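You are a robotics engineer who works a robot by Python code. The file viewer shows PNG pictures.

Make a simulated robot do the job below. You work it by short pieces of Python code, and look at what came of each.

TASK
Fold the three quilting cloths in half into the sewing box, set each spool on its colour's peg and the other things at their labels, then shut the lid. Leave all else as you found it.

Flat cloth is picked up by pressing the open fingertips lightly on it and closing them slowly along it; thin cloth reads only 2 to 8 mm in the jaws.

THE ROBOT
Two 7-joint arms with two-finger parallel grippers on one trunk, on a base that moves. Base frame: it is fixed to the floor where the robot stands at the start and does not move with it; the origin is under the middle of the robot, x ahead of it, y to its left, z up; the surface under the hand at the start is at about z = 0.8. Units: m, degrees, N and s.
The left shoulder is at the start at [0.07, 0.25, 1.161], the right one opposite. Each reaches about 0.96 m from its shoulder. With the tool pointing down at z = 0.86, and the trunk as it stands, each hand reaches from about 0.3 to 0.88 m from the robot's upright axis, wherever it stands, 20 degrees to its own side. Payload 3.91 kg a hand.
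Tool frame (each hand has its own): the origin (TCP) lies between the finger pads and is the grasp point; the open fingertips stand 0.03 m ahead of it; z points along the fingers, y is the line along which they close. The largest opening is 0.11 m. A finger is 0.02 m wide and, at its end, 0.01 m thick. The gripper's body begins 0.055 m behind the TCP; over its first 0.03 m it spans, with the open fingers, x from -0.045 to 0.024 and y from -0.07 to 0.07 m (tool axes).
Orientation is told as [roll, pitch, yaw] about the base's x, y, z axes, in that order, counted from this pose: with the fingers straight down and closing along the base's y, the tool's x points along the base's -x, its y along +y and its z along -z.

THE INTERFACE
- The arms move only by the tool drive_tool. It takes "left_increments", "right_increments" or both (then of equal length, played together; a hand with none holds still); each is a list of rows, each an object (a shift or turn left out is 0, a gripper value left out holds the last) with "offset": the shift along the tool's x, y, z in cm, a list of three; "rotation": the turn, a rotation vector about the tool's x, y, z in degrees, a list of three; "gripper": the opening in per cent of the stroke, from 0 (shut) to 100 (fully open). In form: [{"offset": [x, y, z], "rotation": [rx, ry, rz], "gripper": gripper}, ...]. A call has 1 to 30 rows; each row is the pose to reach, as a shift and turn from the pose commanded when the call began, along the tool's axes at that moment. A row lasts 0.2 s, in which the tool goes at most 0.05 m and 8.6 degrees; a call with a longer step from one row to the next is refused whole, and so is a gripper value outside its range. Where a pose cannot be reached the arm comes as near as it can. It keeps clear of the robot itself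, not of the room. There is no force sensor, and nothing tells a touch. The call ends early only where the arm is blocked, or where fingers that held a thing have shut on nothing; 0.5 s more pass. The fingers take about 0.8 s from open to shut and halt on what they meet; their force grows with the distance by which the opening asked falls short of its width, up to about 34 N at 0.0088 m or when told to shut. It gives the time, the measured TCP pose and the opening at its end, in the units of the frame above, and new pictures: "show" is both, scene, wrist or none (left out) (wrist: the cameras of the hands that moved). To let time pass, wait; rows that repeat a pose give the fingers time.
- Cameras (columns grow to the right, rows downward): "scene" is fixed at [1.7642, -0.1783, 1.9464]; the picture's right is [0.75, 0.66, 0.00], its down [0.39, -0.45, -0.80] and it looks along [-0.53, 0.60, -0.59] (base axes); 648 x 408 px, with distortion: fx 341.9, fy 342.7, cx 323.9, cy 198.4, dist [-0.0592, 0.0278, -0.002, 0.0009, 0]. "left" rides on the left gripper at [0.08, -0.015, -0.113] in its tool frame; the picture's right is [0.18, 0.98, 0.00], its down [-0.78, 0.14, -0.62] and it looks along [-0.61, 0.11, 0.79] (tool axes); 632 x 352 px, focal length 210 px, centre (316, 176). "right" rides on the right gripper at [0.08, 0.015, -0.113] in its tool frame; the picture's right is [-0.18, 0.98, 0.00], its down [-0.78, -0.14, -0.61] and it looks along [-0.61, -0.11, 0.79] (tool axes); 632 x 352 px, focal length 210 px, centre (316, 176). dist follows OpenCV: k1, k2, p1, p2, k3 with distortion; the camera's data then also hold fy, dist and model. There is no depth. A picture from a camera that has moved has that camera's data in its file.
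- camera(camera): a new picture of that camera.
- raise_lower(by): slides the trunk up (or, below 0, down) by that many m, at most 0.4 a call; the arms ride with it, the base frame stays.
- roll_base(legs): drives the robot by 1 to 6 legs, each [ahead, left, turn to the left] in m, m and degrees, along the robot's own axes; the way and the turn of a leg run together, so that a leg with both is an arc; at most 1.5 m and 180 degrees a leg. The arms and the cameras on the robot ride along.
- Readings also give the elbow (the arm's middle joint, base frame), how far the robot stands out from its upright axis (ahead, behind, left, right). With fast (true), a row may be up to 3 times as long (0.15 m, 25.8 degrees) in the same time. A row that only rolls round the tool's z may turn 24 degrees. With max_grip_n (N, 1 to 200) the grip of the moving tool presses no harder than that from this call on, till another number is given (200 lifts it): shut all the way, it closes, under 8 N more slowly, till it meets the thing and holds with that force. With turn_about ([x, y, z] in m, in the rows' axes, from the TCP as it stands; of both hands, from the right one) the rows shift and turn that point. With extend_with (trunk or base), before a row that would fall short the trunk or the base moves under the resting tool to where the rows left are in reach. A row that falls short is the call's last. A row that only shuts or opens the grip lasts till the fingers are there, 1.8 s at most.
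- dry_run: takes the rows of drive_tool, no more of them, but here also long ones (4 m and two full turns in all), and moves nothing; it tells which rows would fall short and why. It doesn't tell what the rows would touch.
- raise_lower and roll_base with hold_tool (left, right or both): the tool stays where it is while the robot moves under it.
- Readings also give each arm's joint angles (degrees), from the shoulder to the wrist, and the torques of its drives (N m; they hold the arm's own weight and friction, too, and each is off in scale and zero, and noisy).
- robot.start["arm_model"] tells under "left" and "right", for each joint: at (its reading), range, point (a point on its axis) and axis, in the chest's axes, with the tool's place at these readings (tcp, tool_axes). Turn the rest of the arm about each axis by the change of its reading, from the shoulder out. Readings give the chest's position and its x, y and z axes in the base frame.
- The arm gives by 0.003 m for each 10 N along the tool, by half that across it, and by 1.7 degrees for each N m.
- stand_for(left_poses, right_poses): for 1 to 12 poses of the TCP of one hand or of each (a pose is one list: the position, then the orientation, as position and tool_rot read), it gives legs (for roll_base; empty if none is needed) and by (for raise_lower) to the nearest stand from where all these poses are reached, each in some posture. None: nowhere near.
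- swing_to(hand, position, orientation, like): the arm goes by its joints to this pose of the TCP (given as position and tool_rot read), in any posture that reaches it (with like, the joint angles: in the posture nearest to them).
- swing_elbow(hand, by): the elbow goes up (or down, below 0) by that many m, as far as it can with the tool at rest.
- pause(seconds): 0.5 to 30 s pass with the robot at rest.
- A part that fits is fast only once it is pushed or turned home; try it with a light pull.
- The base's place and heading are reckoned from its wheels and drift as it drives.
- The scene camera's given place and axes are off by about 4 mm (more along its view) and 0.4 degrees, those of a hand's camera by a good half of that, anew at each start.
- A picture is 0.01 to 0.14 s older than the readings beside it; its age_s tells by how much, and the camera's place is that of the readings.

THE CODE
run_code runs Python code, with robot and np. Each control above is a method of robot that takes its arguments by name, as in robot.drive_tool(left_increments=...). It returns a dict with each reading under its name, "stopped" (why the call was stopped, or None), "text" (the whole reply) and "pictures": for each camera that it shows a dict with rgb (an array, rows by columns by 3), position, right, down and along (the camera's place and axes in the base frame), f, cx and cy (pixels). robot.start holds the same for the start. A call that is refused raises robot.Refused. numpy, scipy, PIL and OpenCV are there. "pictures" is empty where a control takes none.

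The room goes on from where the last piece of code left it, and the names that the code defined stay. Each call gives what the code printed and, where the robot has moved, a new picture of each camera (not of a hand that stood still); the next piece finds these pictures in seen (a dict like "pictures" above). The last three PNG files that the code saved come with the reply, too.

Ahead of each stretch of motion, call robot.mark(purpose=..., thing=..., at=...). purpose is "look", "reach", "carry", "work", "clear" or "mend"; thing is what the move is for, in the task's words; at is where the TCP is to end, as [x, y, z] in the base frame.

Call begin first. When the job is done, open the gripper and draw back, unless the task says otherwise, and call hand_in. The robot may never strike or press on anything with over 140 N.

Request:
begin()

```text
The code runs in /workdir/runs/start0.
clock: 0.0
left_position: [0.5045, 0.5082, 1.0412]
left_tool_rot: [-0.2, -0.1, 0.1]
left_gripper_width: 0.11
left_joint angles: [-22.4, 114.6, 15.5, 104.0, 110.4, -76.3, 19.8]
left_joint torques: [18.33, 13.85, 12.04, -1.62, 0.0, -0.06, 0.01]
left_elbow: [0.1531, 0.611, 1.312]
right_position: [0.5029, -0.0362, 1.0921]
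right_tool_rot: [0.3, -0.1, -0.1]
right_gripper_width: 0.11
right_joint angles: [101.3, 25.0, -84.5, 106.6, -77.4, 96.4, -97.0]
right_joint torques: [21.31, -0.85, 5.52, -0.32, 0.03, 0.26, -0.04]
right_elbow: [0.4329, -0.4009, 1.236]
trunk travel left (down, up): [-0.596, 0.344]
robot x, y, heading: [0.001, 0.0018, -0.1]
stands out: [0.55, 0.29, 0.7, 0.46]
chest position: [0.0041, 0.0017, 1.1611]
chest axes: [[1.0, 0.0, -0.0035], [0.0, 1.0, -0.0014], [0.0035, 0.0014, 1.0]]
at 0 s; pictures: scene, right, left
```

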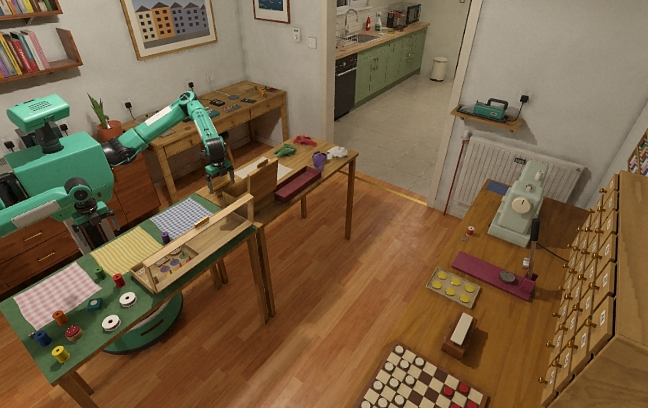

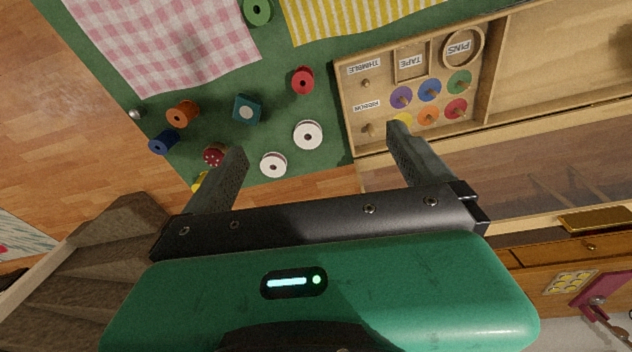

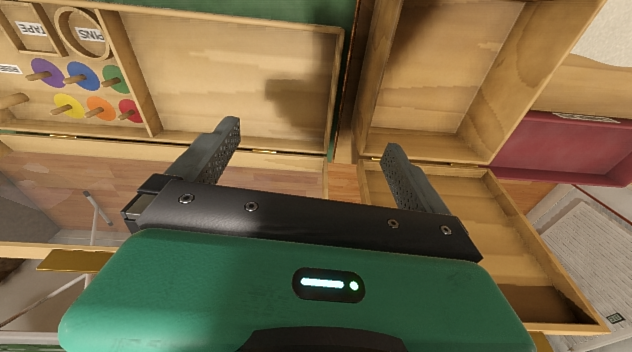

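```python
from PIL import Image
import cv2, json
print(robot.start.keys())
for k,v in robot.start['pictures'].items():
    print(k,{a:(b if a!='rgb' else b.shape) for a,b in v.items()})
print(robot.start['arm_model'])
def up(pic,box=None,s=3,name='a.png'):
    im=Image.fromarray(pic['rgb'] if isinstance(pic,dict) else pic)
    if box: im=im.crop(box)
    im=im.resize((int(im.width*s),int(im.height*s)),Image.LANCZOS); im.save(name)
P0=robot.start['pictures']
up(P0['scene'],(0,130,380,400),4,'a.png')
up(P0['right'],(60,0,520,210),3.5,'b.png')
up(P0['left'],None,2.5,'c.png')
```

```text
dict_keys(['stopped', 'text', 'clock', 'left_position', 'left_tool_rot', 'left_gripper_width', 'left_joint angles', 'left_joint torques', 'left_elbow', 'right_position', 'right_tool_rot', 'right_gripper_width', 'right_joint angles', 'right_joint torques', 'right_elbow', 'trunk travel left (down, up)', 'robot x, y, heading', 'stands out', 'chest position', 'chest axes', 'pictures', 'arm_model'])
scene {'position': array([ 1.7642, -0.1783,  1.9464]), 'right': array([0.751 , 0.6602, 0.    ]), 'down': array([ 0.392 , -0.4459, -0.8047]), 'along': array([-0.5313,  0.6044, -0.5936]), 'f': 341.9, 'cx': 323.9, 'cy': 198.4, 'fy': 342.7, 'dist': array([-0.0592,  0.0278, -0.002 ,  0.0009,  0.    ]), 'model': 'radial', 'age_s': 0.077, 'rgb': (408, 648, 3)}
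right {'position': array([ 0.4226, -0.0219,  1.2052]), 'right': array([0.1821, 0.9832, 0.0053]), 'down': array([ 0.7733, -0.1466,  0.6168]), 'along': array([ 0.6073, -0.1083, -0.787 ]), 'f': 210.3, 'cx': 316.0, 'cy': 176.0, 'age_s': 0.035, 'rgb': (352, 632, 3)}
left {'position': array([0.4234, 0.4942, 1.153 ]), 'right': array([-0.1783,  0.984 , -0.0035]), 'down': array([0.7736, 0.1424, 0.6175]), 'along': array([ 0.6082,  0.1074, -0.7866]), 'f': 210.3, 'cx': 316.0, 'cy': 176.0, 'age_s': 0.049, 'rgb': (352, 632, 3)}
{'left': {'at': [-22.37, 114.59, 15.52, 104.03, 110.37, -76.35, 19.82], 'range': [[-66.0, 170.0], [-23.0, 147.0], [-147.0, 147.0], [2.0, 144.0], [-164.0, 164.0], [-115.0, 115.0], [-172.0, 172.0]], 'point': [[0.066, 0.1727, 0.0008], [0.066, 0.2483, 0.0009], [0.0848, 0.3574, 0.0473], [0.1485, 0.6096, 0.1528], [0.2648, 0.5878, 0.1327], [0.4954, 0.5053, 0.0753], [0.4959, 0.5053, 0.0203]], 'axis': [[0.0, -1.0, -0.0014], [0.9261, 0.0005, -0.3773], [-0.157, -0.9087, -0.3867], [-0.0828, 0.4023, -0.9118], [-0.9167, 0.3282, 0.228], [-0.3377, -0.9413, -0.0028], [-0.0087, 0.0001, 1.0]], 'slides': [False, False, False, False, False, False, False], 'tcp': [0.4971, 0.5053, -0.1147], 'tool_axes': [[-1.0, -0.0016, -0.0087], [-0.0016, 1.0, -0.0001], [0.0087, -0.0001, -1.0]]}, 'right': {'at': [101.29, 24.95, -84.51, 106.57, -77.4, 96.4, -97.02], 'range': [[-66.0, 170.0], [-23.0, 147.0], [-147.0, 147.0], [2.0, 144.0], [-164.0, 164.0], [-115.0, 115.0], [-172.0, 172.0]], 'point': [[0.066, -0.1761, 0.0003], [0.066, -0.2517, 0.0002], [0.1726, -0.3023, 0.0218], [0.4292, -0.4025, 0.0758], [0.463, -0.2888, 0.0944], [0.4939, -0.0409, 0.1246], [0.4944, -0.0405, 0.0696]], 'axis': [[0.0, -1.0, -0.0014], [0.1991, 0.0014, -0.98], [0.8885, -0.4221, 0.1799], [-0.2378, -0.0881, 0.9673], [0.1228,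 0.9852, 0.1199], [-0.9922, 0.1245, -0.0071], [0.0081, 0.0076, -0.9999]], 'slides': [False, False, False, False, False, False, False], 'tcp': [0.4955, -0.0395, -0.0654], 'tool_axes': [[-1.0, 0.0024, -0.0081], [0.0024, 1.0, 0.0077], [0.0081, 0.0076, -0.9999]]}}
at 0 s; pictures: a.png, b.png, c.png
```

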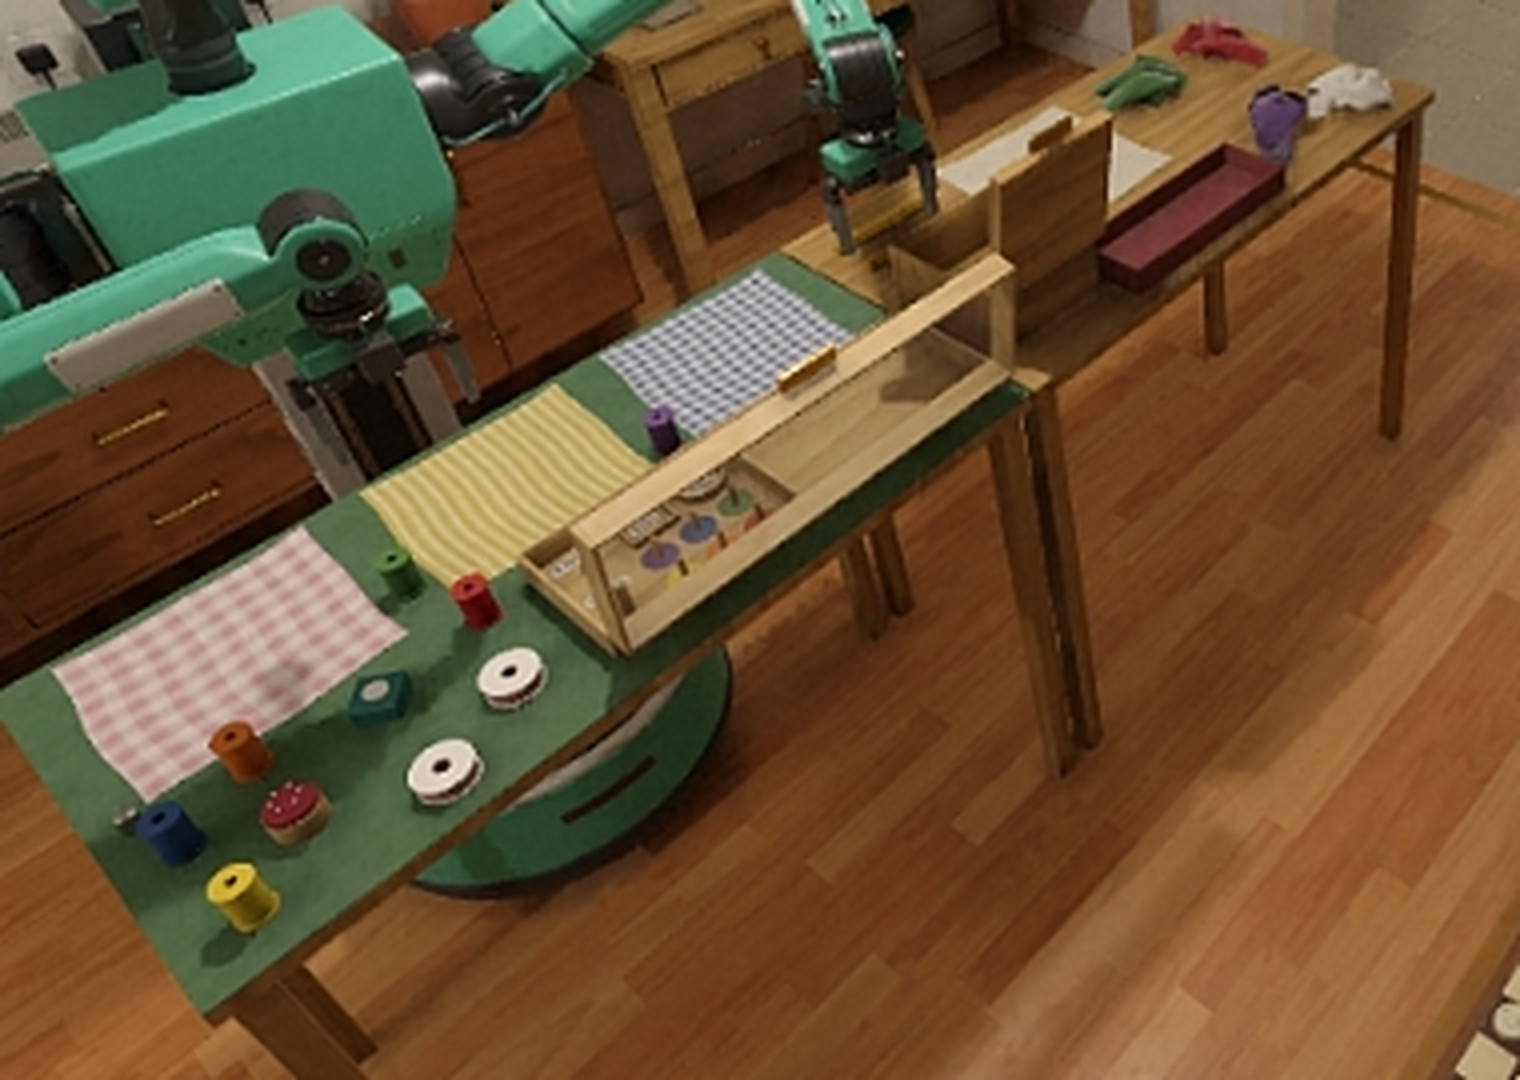

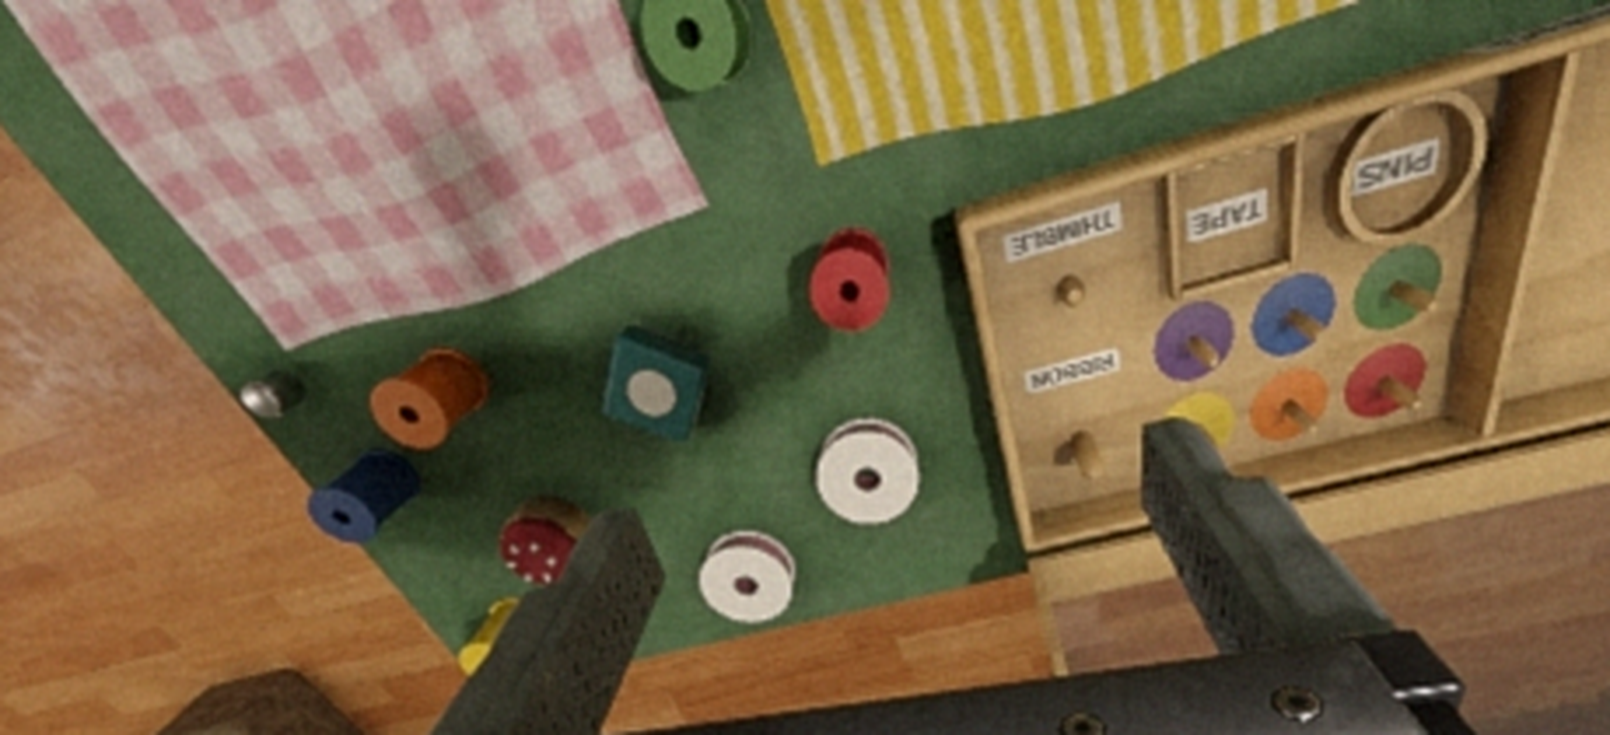

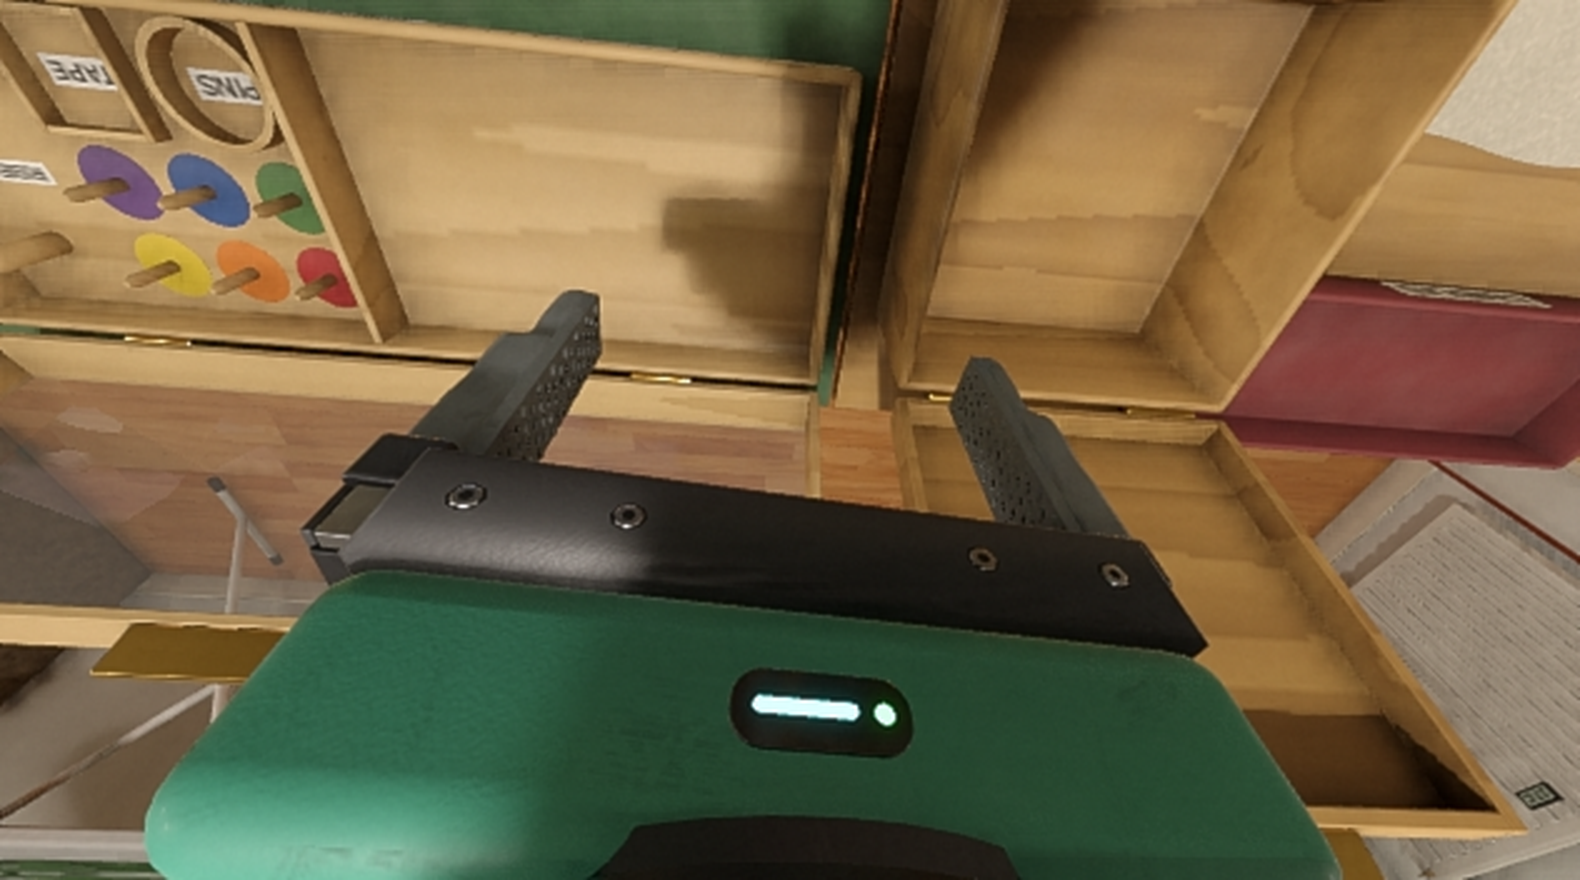

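```python
from scipy.spatial.transform import Rotation as Rot
from scipy.optimize import least_squares
from PIL import ImageDraw
np.set_printoptions(precision=4,suppress=True,linewidth=150)
def Rc(p): return np.array([p['right'],p['down'],p['along']],float)
def ray(p,u,v):
    K=np.array([[p['f'],0,p['cx']],[0,p.get('fy',p['f']),p['cy']],[0,0,1]])
    if 'dist' in p and p['dist'] is not None:
        x,y=cv2.undistortPoints(np.array([[[u,v]]],float),K,np.array(p['dist'],float))[0,0]
    else: x,y=(u-p['cx'])/p['f'],(v-p['cy'])/p['f']
    d=Rc(p).T@np.array([x,y,1]); return np.array(p['position'],float),d/np.linalg.norm(d)
def onz(p,u,v,z):
    o,d=ray(p,u,v); return o+d*(z-o[2])/d[2]
def proj(p,X):
    X=np.asarray(X,float); c=(X-np.array(p['position']))@Rc(p).T
    x=c[...,0]/c[...,2]; y=c[...,1]/c[...,2]
    if 'dist' in p and p['dist'] is not None:
        k1,k2,p1,p2,k3=p['dist']; r2=x*x+y*y; g=1+k1*r2+k2*r2**2+k3*r2**3
        x,y=x*g+2*p1*x*y+p2*(r2+2*x*x), y*g+p1*(r2+2*y*y)+2*p2*x*y
    uv=np.stack([p['f']*x+p['cx'],p.get('fy',p['f'])*y+p['cy']],-1)
    uv[c[...,2]<=0]=-1e4
    return uv
def tri(*obs):
    A=np.zeros((3,3));b=np.zeros(3);rs=[]
    for p,u,v in obs:
        o,d=ray(p,u,v); M=np.eye(3)-np.outer(d,d); A+=M;b+=M@o; rs.append((o,M))
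    X=np.linalg.solve(A,b); return X,[round(float(np.linalg.norm(M@(X-o))),4) for o,M in rs]
def ortho(p,z,xr,yr,res=0.001,name=None,grid=0.05,marks=None):
    # up = +x, left = +y
    xs=np.arange(xr[1],xr[0],-res); ys=np.arange(yr[1],yr[0],-res)
    X,Y=np.meshgrid(xs,ys,indexing='ij'); uv=proj(p,np.stack([X,Y,np.full_like(X,z)],-1)).astype(np.float32)
    im=Image.fromarray(cv2.remap(p['rgb'],uv[...,0],uv[...,1],cv2.INTER_CUBIC)); d=ImageDraw.Draw(im,'RGBA')
    if grid:
        for x in np.arange(np.ceil(xr[0]/grid)*grid,xr[1],grid):
            r=(xr[1]-x)/res; d.line([(0,r),(im.width,r)],fill=(0,255,255,70)); d.text((2,r),'%.2f'%x,fill=(255,255,255,255))
        for y in np.arange(np.ceil(yr[0]/grid)*grid,yr[1],grid):
            c=(yr[1]-y)/res; d.line([(c,0),(c,im.height)],fill=(0,255,255,70)); d.text((c+2,2),'%.2f'%y,fill=(255,255,255,255))
    for m in (marks or []):
        r=(xr[1]-m[0])/res;c=(yr[1]-m[1])/res; d.line([(c-5,r),(c+5,r)],fill=(255,0,0,255));d.line([(c,r-5),(c,r+5)],fill=(255,0,0,255))
    if name: im.save(name)
    return im
ortho(P0['scene'],0.8,(0.15,0.85),(-0.75,0.75),0.001,'a.png')
ortho(P0['right'],0.8,(0.15,0.85),(-0.75,0.75),0.001,'b.png')
ortho(P0['left'],0.8,(0.15,0.85),(-0.75,0.75),0.001,'c.png')
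```

```text
at 0 s; pictures: a.png, b.png, c.png
```

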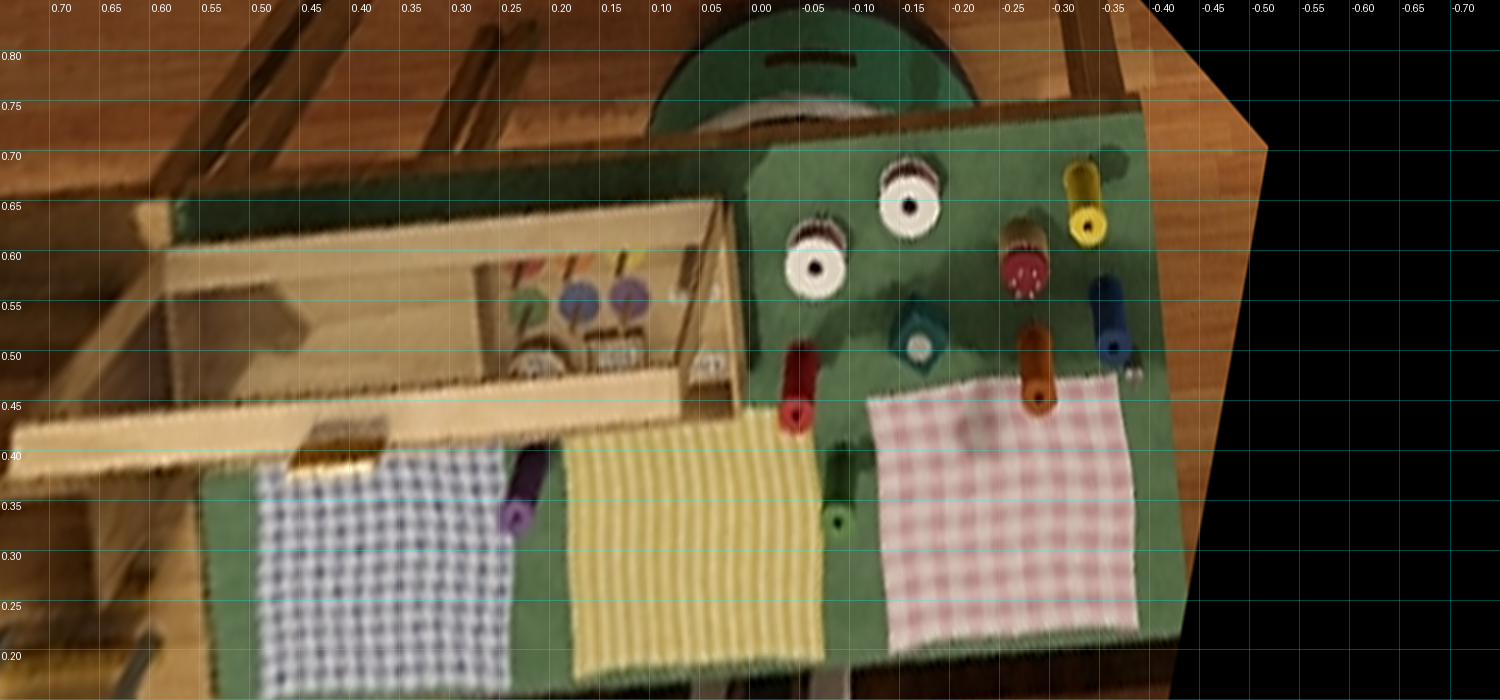

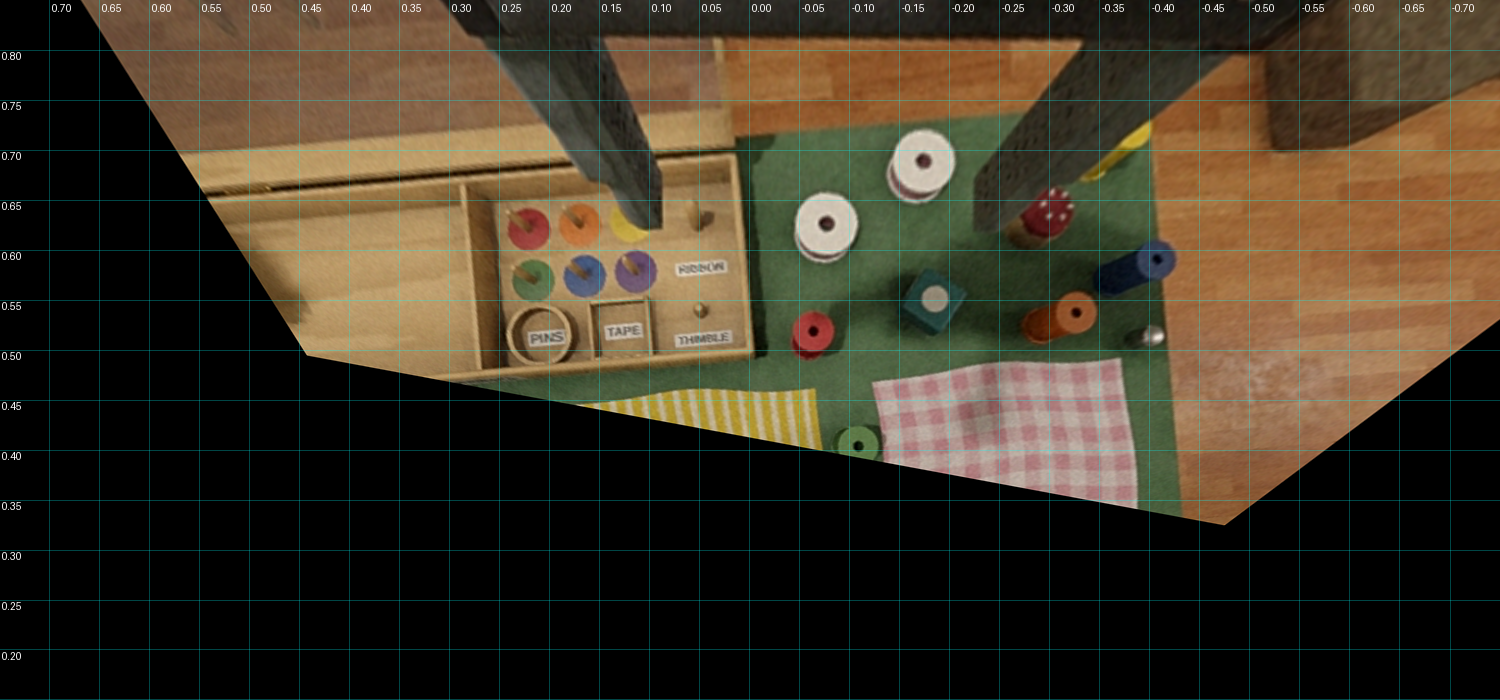

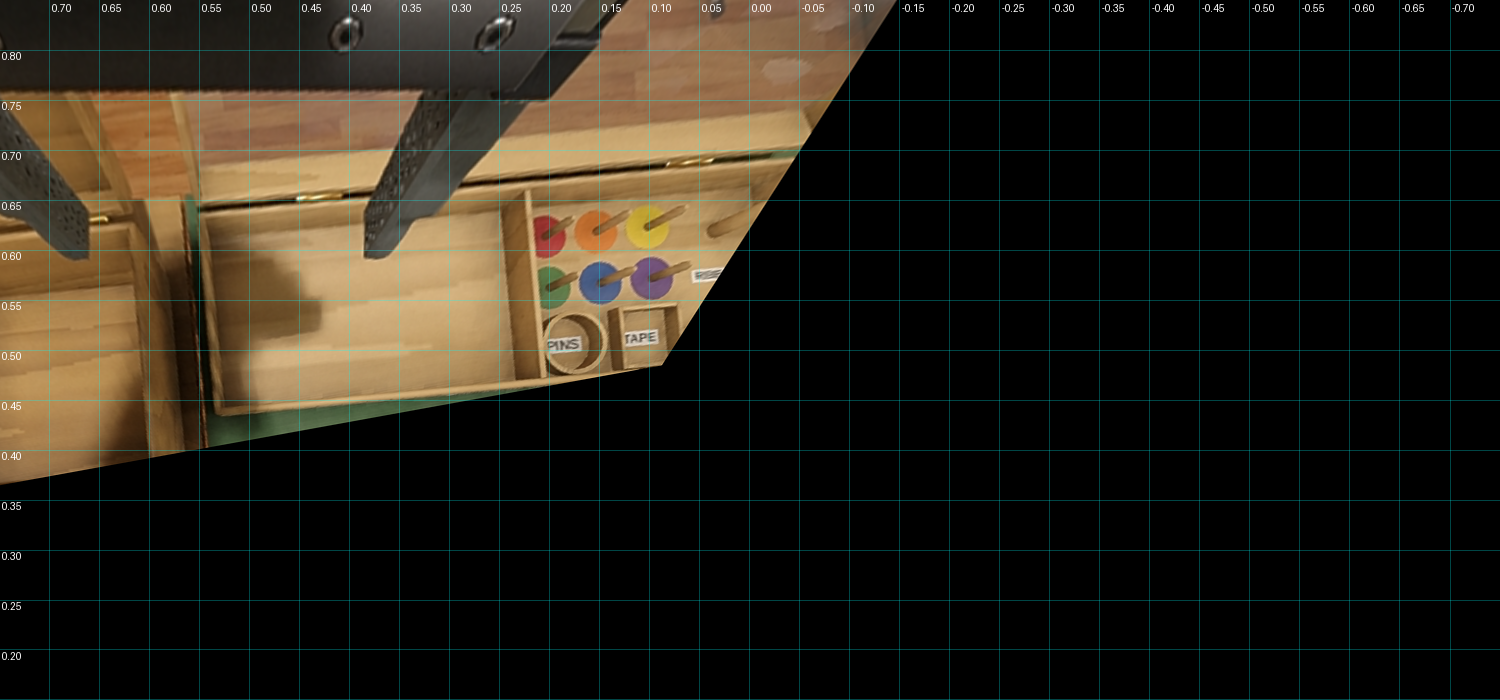

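```python
def zoom(p,box,s,name,step=10,marks=None):
    rgb=p['rgb'] if isinstance(p,dict) else p
    x0,y0,x1,y1=box
    W,H=int((x1-x0)*s),int((y1-y0)*s)
    # pixel centre (u,v) maps to ((u-x0)*s,(v-y0)*s)
    M=np.array([[s,0,-x0*s],[0,s,-y0*s]],float)
    im=Image.fromarray(cv2.warpAffine(rgb,M,(W,H),flags=cv2.INTER_CUBIC)); d=ImageDraw.Draw(im,'RGBA')
    if step:
        for u in range(int(np.ceil(x0/step)*step),int(x1),step):
            d.line([((u-x0)*s,0),((u-x0)*s,H)],fill=(0,255,255,45)); d.text(((u-x0)*s+2,2),str(u),fill=(255,255,255,255))
        for v in range(int(np.ceil(y0/step)*step),int(y1),step):
            d.line([(0,(v-y0)*s),(W,(v-y0)*s)],fill=(0,255,255,45)); d.text((2,(v-y0)*s+2),str(v),fill=(255,255,255,255))
    if marks is not None:
        for u,v in marks:
            c,r=(u-x0)*s,(v-y0)*s; d.line([(c-5,r),(c+5,r)],fill=(255,0,255,255));d.line([(c,r-5),(c,r+5)],fill=(255,0,255,255))
    if name: im.save(name)
    return im
zoom(P0['right'],(320,0,520,170),7,'a.png')
zoom(P0['left'],(0,0,200,170),7,'b.png')
zoom(P0['scene'],(110,180,280,310),8,'c.png')
```

```text
at 0 s; pictures: a.png, b.png, c.png
```

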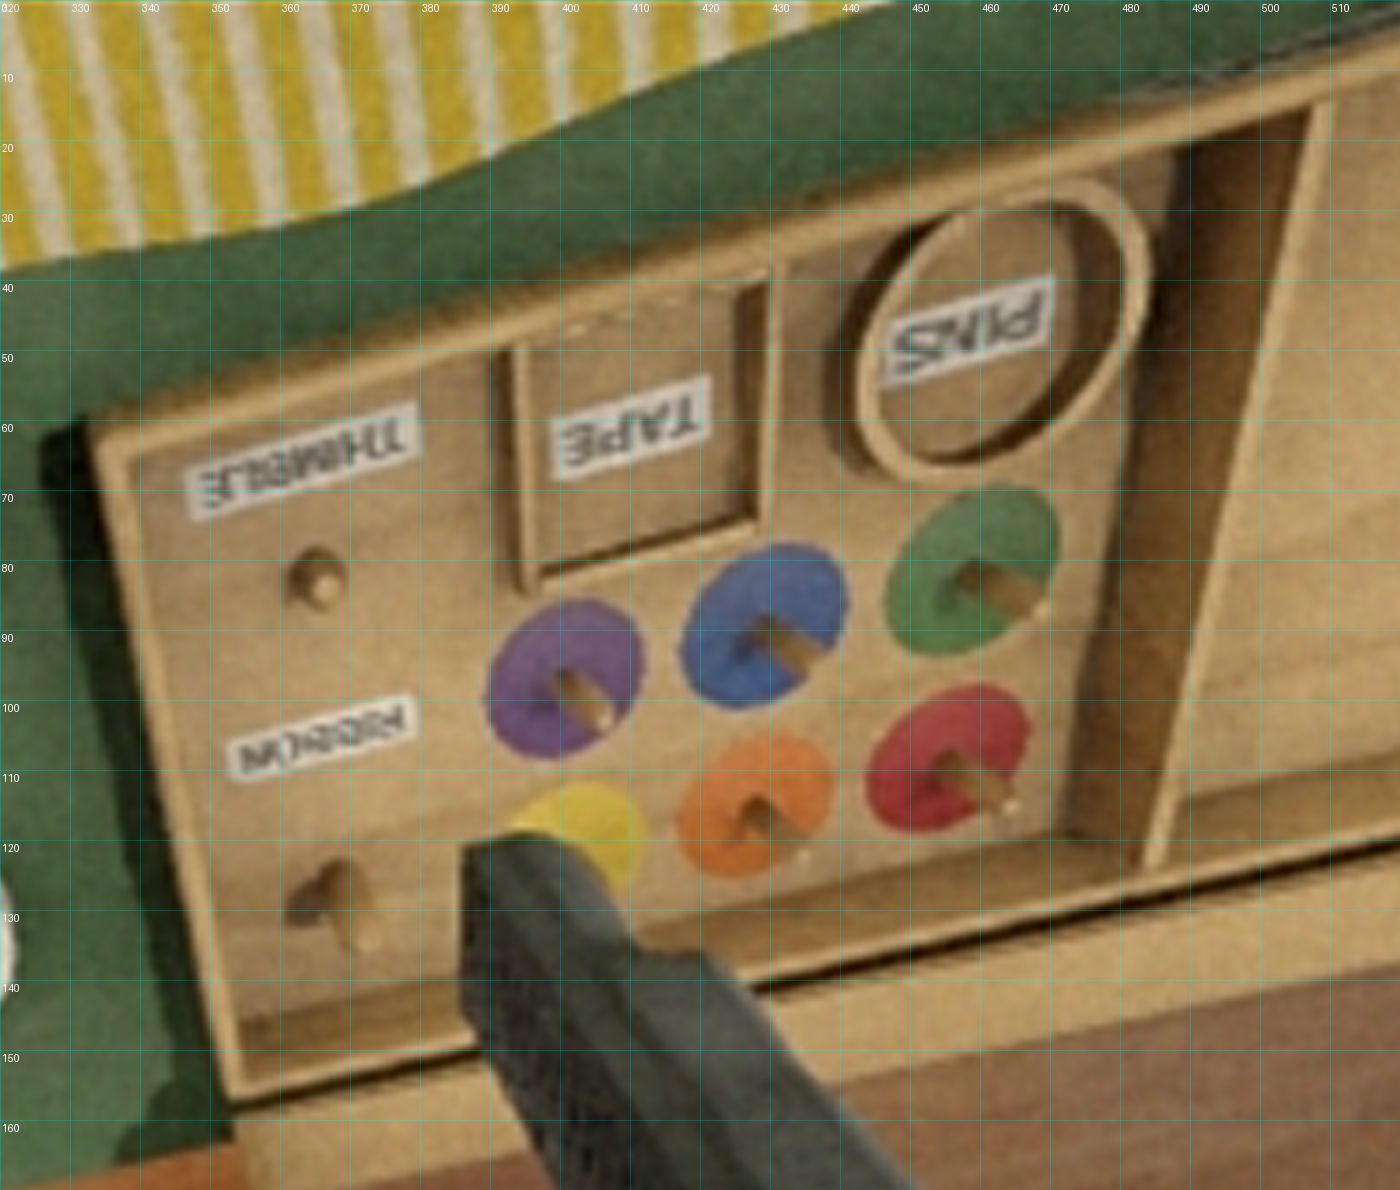

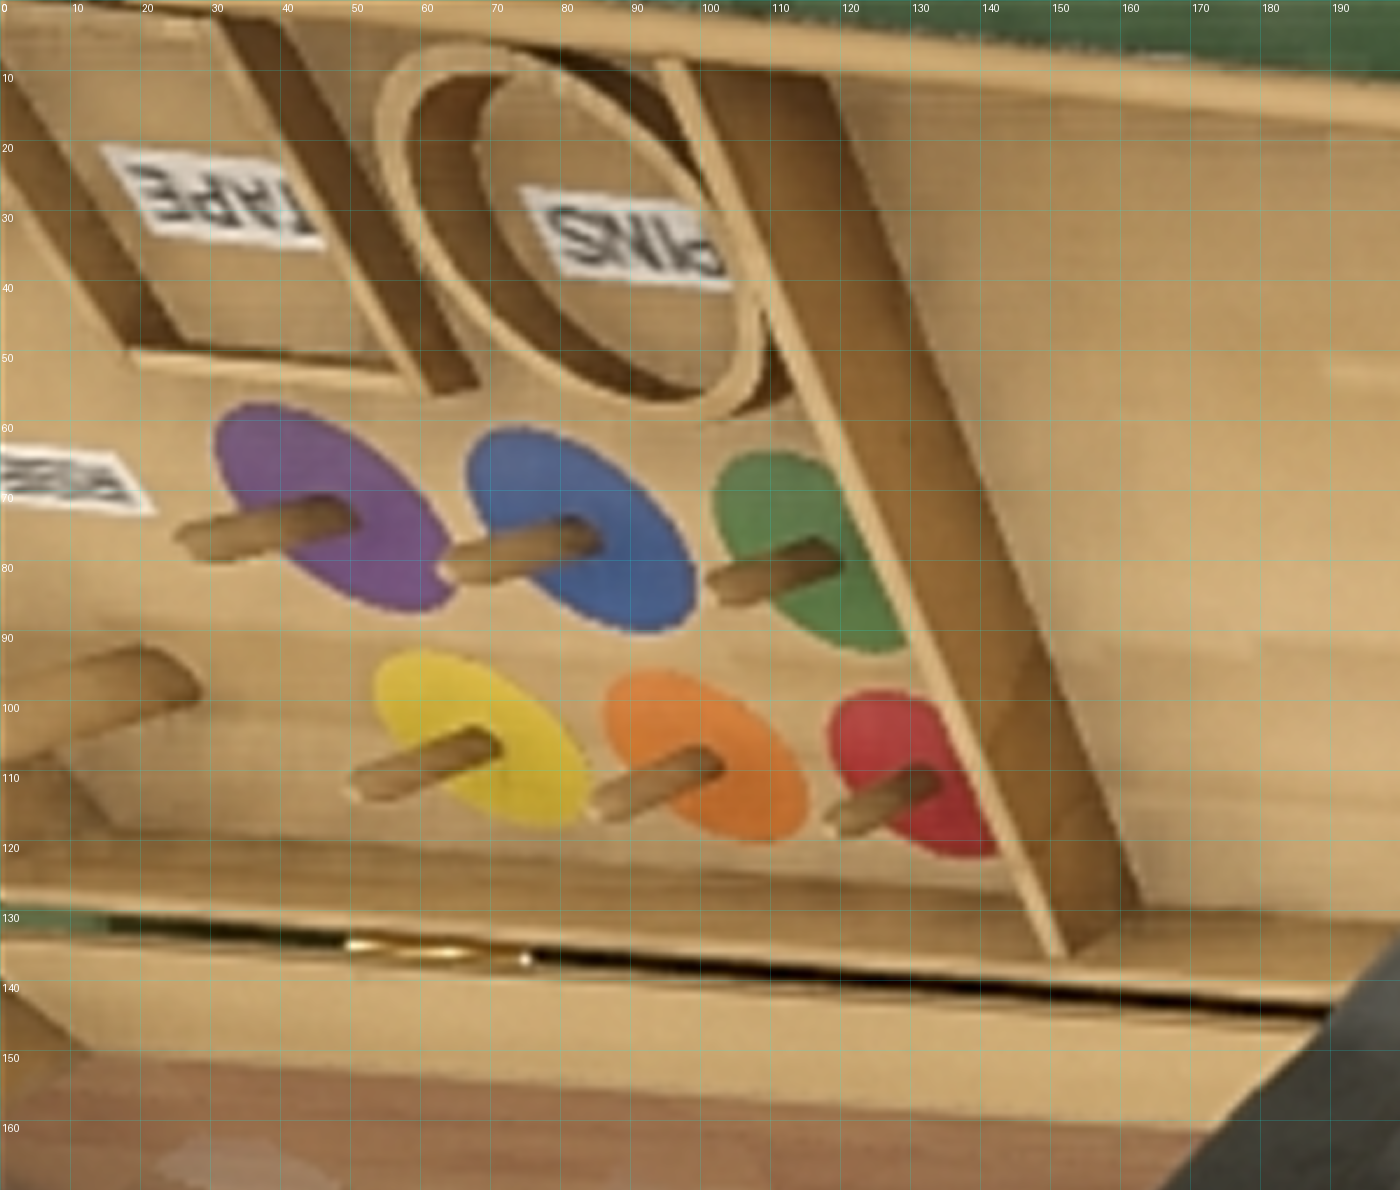

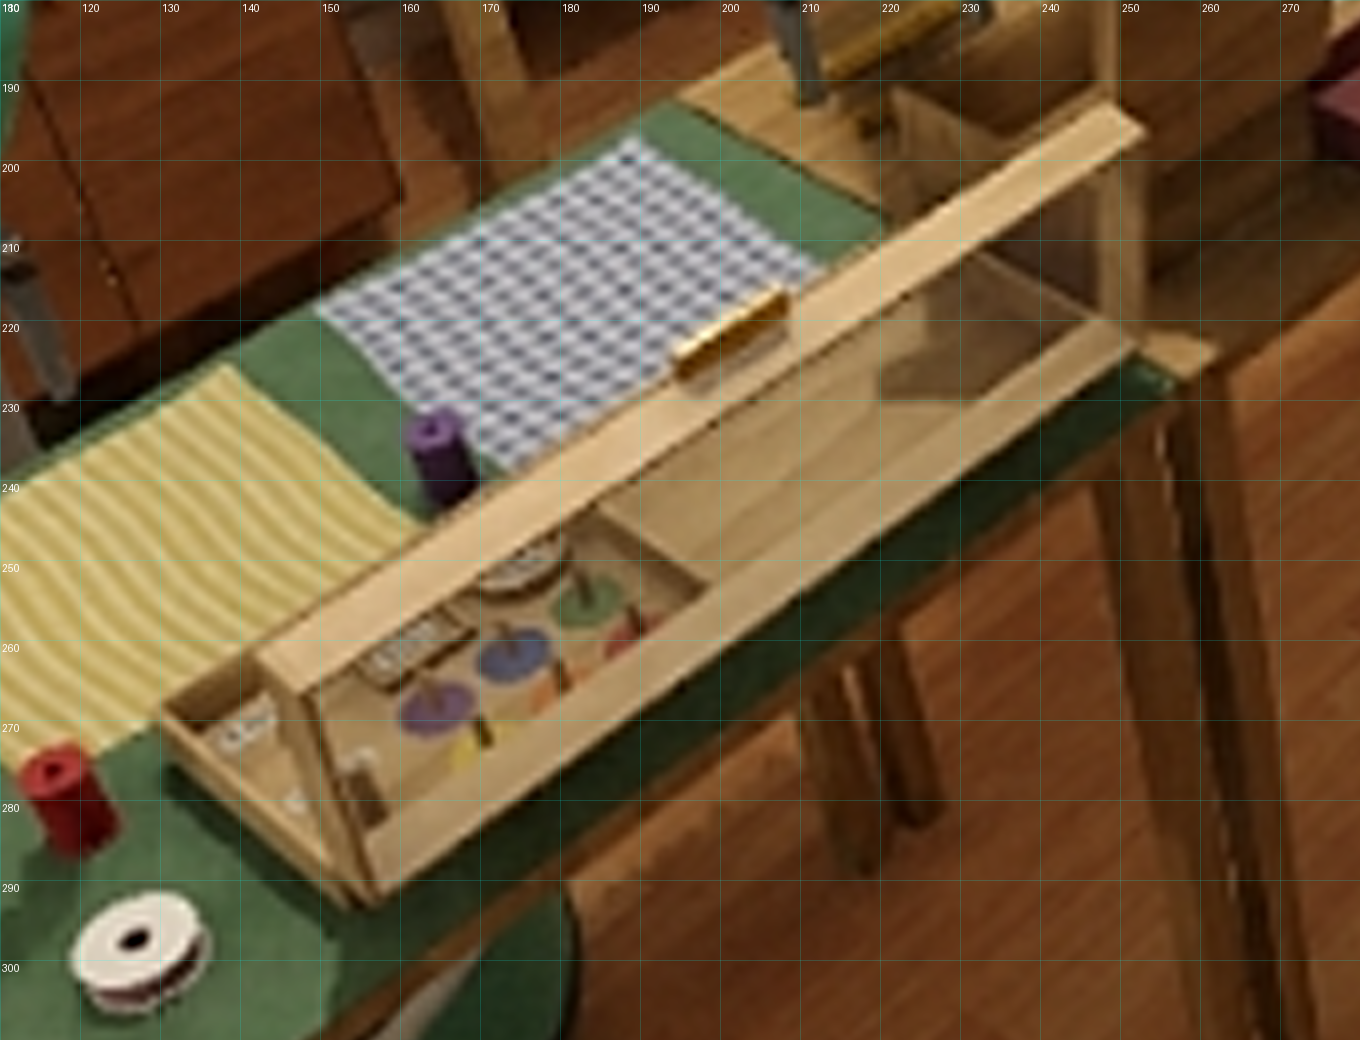

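```python
R_,L_,S_=P0['right'],P0['left'],P0['scene']
pts={
'purple base':[(R_,400.5,97.2),(L_,47.5,73.2),(S_,164.4,268.4)],
'blue base':[(R_,428.8,89.7),(L_,82.8,76.2),(S_,174.2,261.8)],
'green base':[(R_,458.7,81.9),(L_,117,79),(S_,183.3,255.2)],
'orange base':[(R_,427.7,115.3),(L_,100.7,108.7)],
'red base':[(R_,455.2,108.7),(L_,131.8,111.4)],
'purple tip':[(R_,406.3,103),(L_,26,77.5)],
'red tip':[(R_,464.3,115.1),(L_,118.5,117.8)],
'orange tip':[(R_,435,122),(L_,84.8,115.6)],
'div far top':[(R_,484.5,124),(L_,151.2,136.5)],
'div near top':[(R_,508.7,14.5),(L_,95.3,8.5)],
'tape lbl':[(R_,398.6,58.5),(L_,14.5,20.5)],
'tape lbl2':[(R_,399,68.7),(L_,22,33)],
'pins lbl':[(R_,446.5,55.3),(L_,80,39.3)],
'box nr corner':[(R_,333,61),(S_,130,268.5)],
'box fr corner':[(R_,352.5,157.5),(S_,155.3,290)],
'red spool top':[(R_,60+850/3.5-.5,291/3.5-.5),(S_,116.6,276.2)],
'reel1 top':[(R_,60+868/3.5-.5,480/3.5-.5),(S_,126.8,297.4)],
}
for k,v in pts.items(): print(k,*tri(*v))
zoom(P0['right'],(100,0,340,200),6,'a.png')
zoom(P0['scene'],(0,240,160,390),8,'b.png')
zoom(P0['left'],(0,120,400,352),4,'c.png',step=20)
```

```text
purple base [0.5691 0.1129 0.8157] [0.005, 0.0031, 0.0039]
blue base [0.5649 0.1625 0.815 ] [0.0054, 0.0034, 0.0043]
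green base [0.5601 0.2119 0.8156] [0.0057, 0.0037, 0.0043]
orange base [0.6159 0.1639 0.8117] [0.003, 0.003]
red base [0.6116 0.2134 0.812 ] [0.0032, 0.0032]
purple tip [0.5703 0.1102 0.8419] [0.0037, 0.0037]
red tip [0.6112 0.2136 0.8421] [0.0041, 0.0041]
orange tip [0.6157 0.1641 0.8424] [0.0034, 0.0034]
div far top [0.6363 0.2542 0.8421] [0.0039, 0.0039]
div near top [0.471  0.2399 0.8415] [0.0038, 0.0038]
tape lbl [0.5065 0.1037 0.8102] [0.0023, 0.0023]
tape lbl2 [0.5212 0.1049 0.8111] [0.0033, 0.0033]
pins lbl [0.5147 0.18   0.8123] [0.0033, 0.0033]
box nr corner [0.487  0.0009 0.8454] [0.0064, 0.0064]
box fr corner [0.6727 0.019  0.8387] [0.008, 0.008]
red spool top [ 0.5047 -0.0545  0.8609] [0.0021, 0.0021]
reel1 top [ 0.6121 -0.0698  0.8299] [0.0022, 0.0022]
at 0 s; pictures: a.png, b.png, c.png
```

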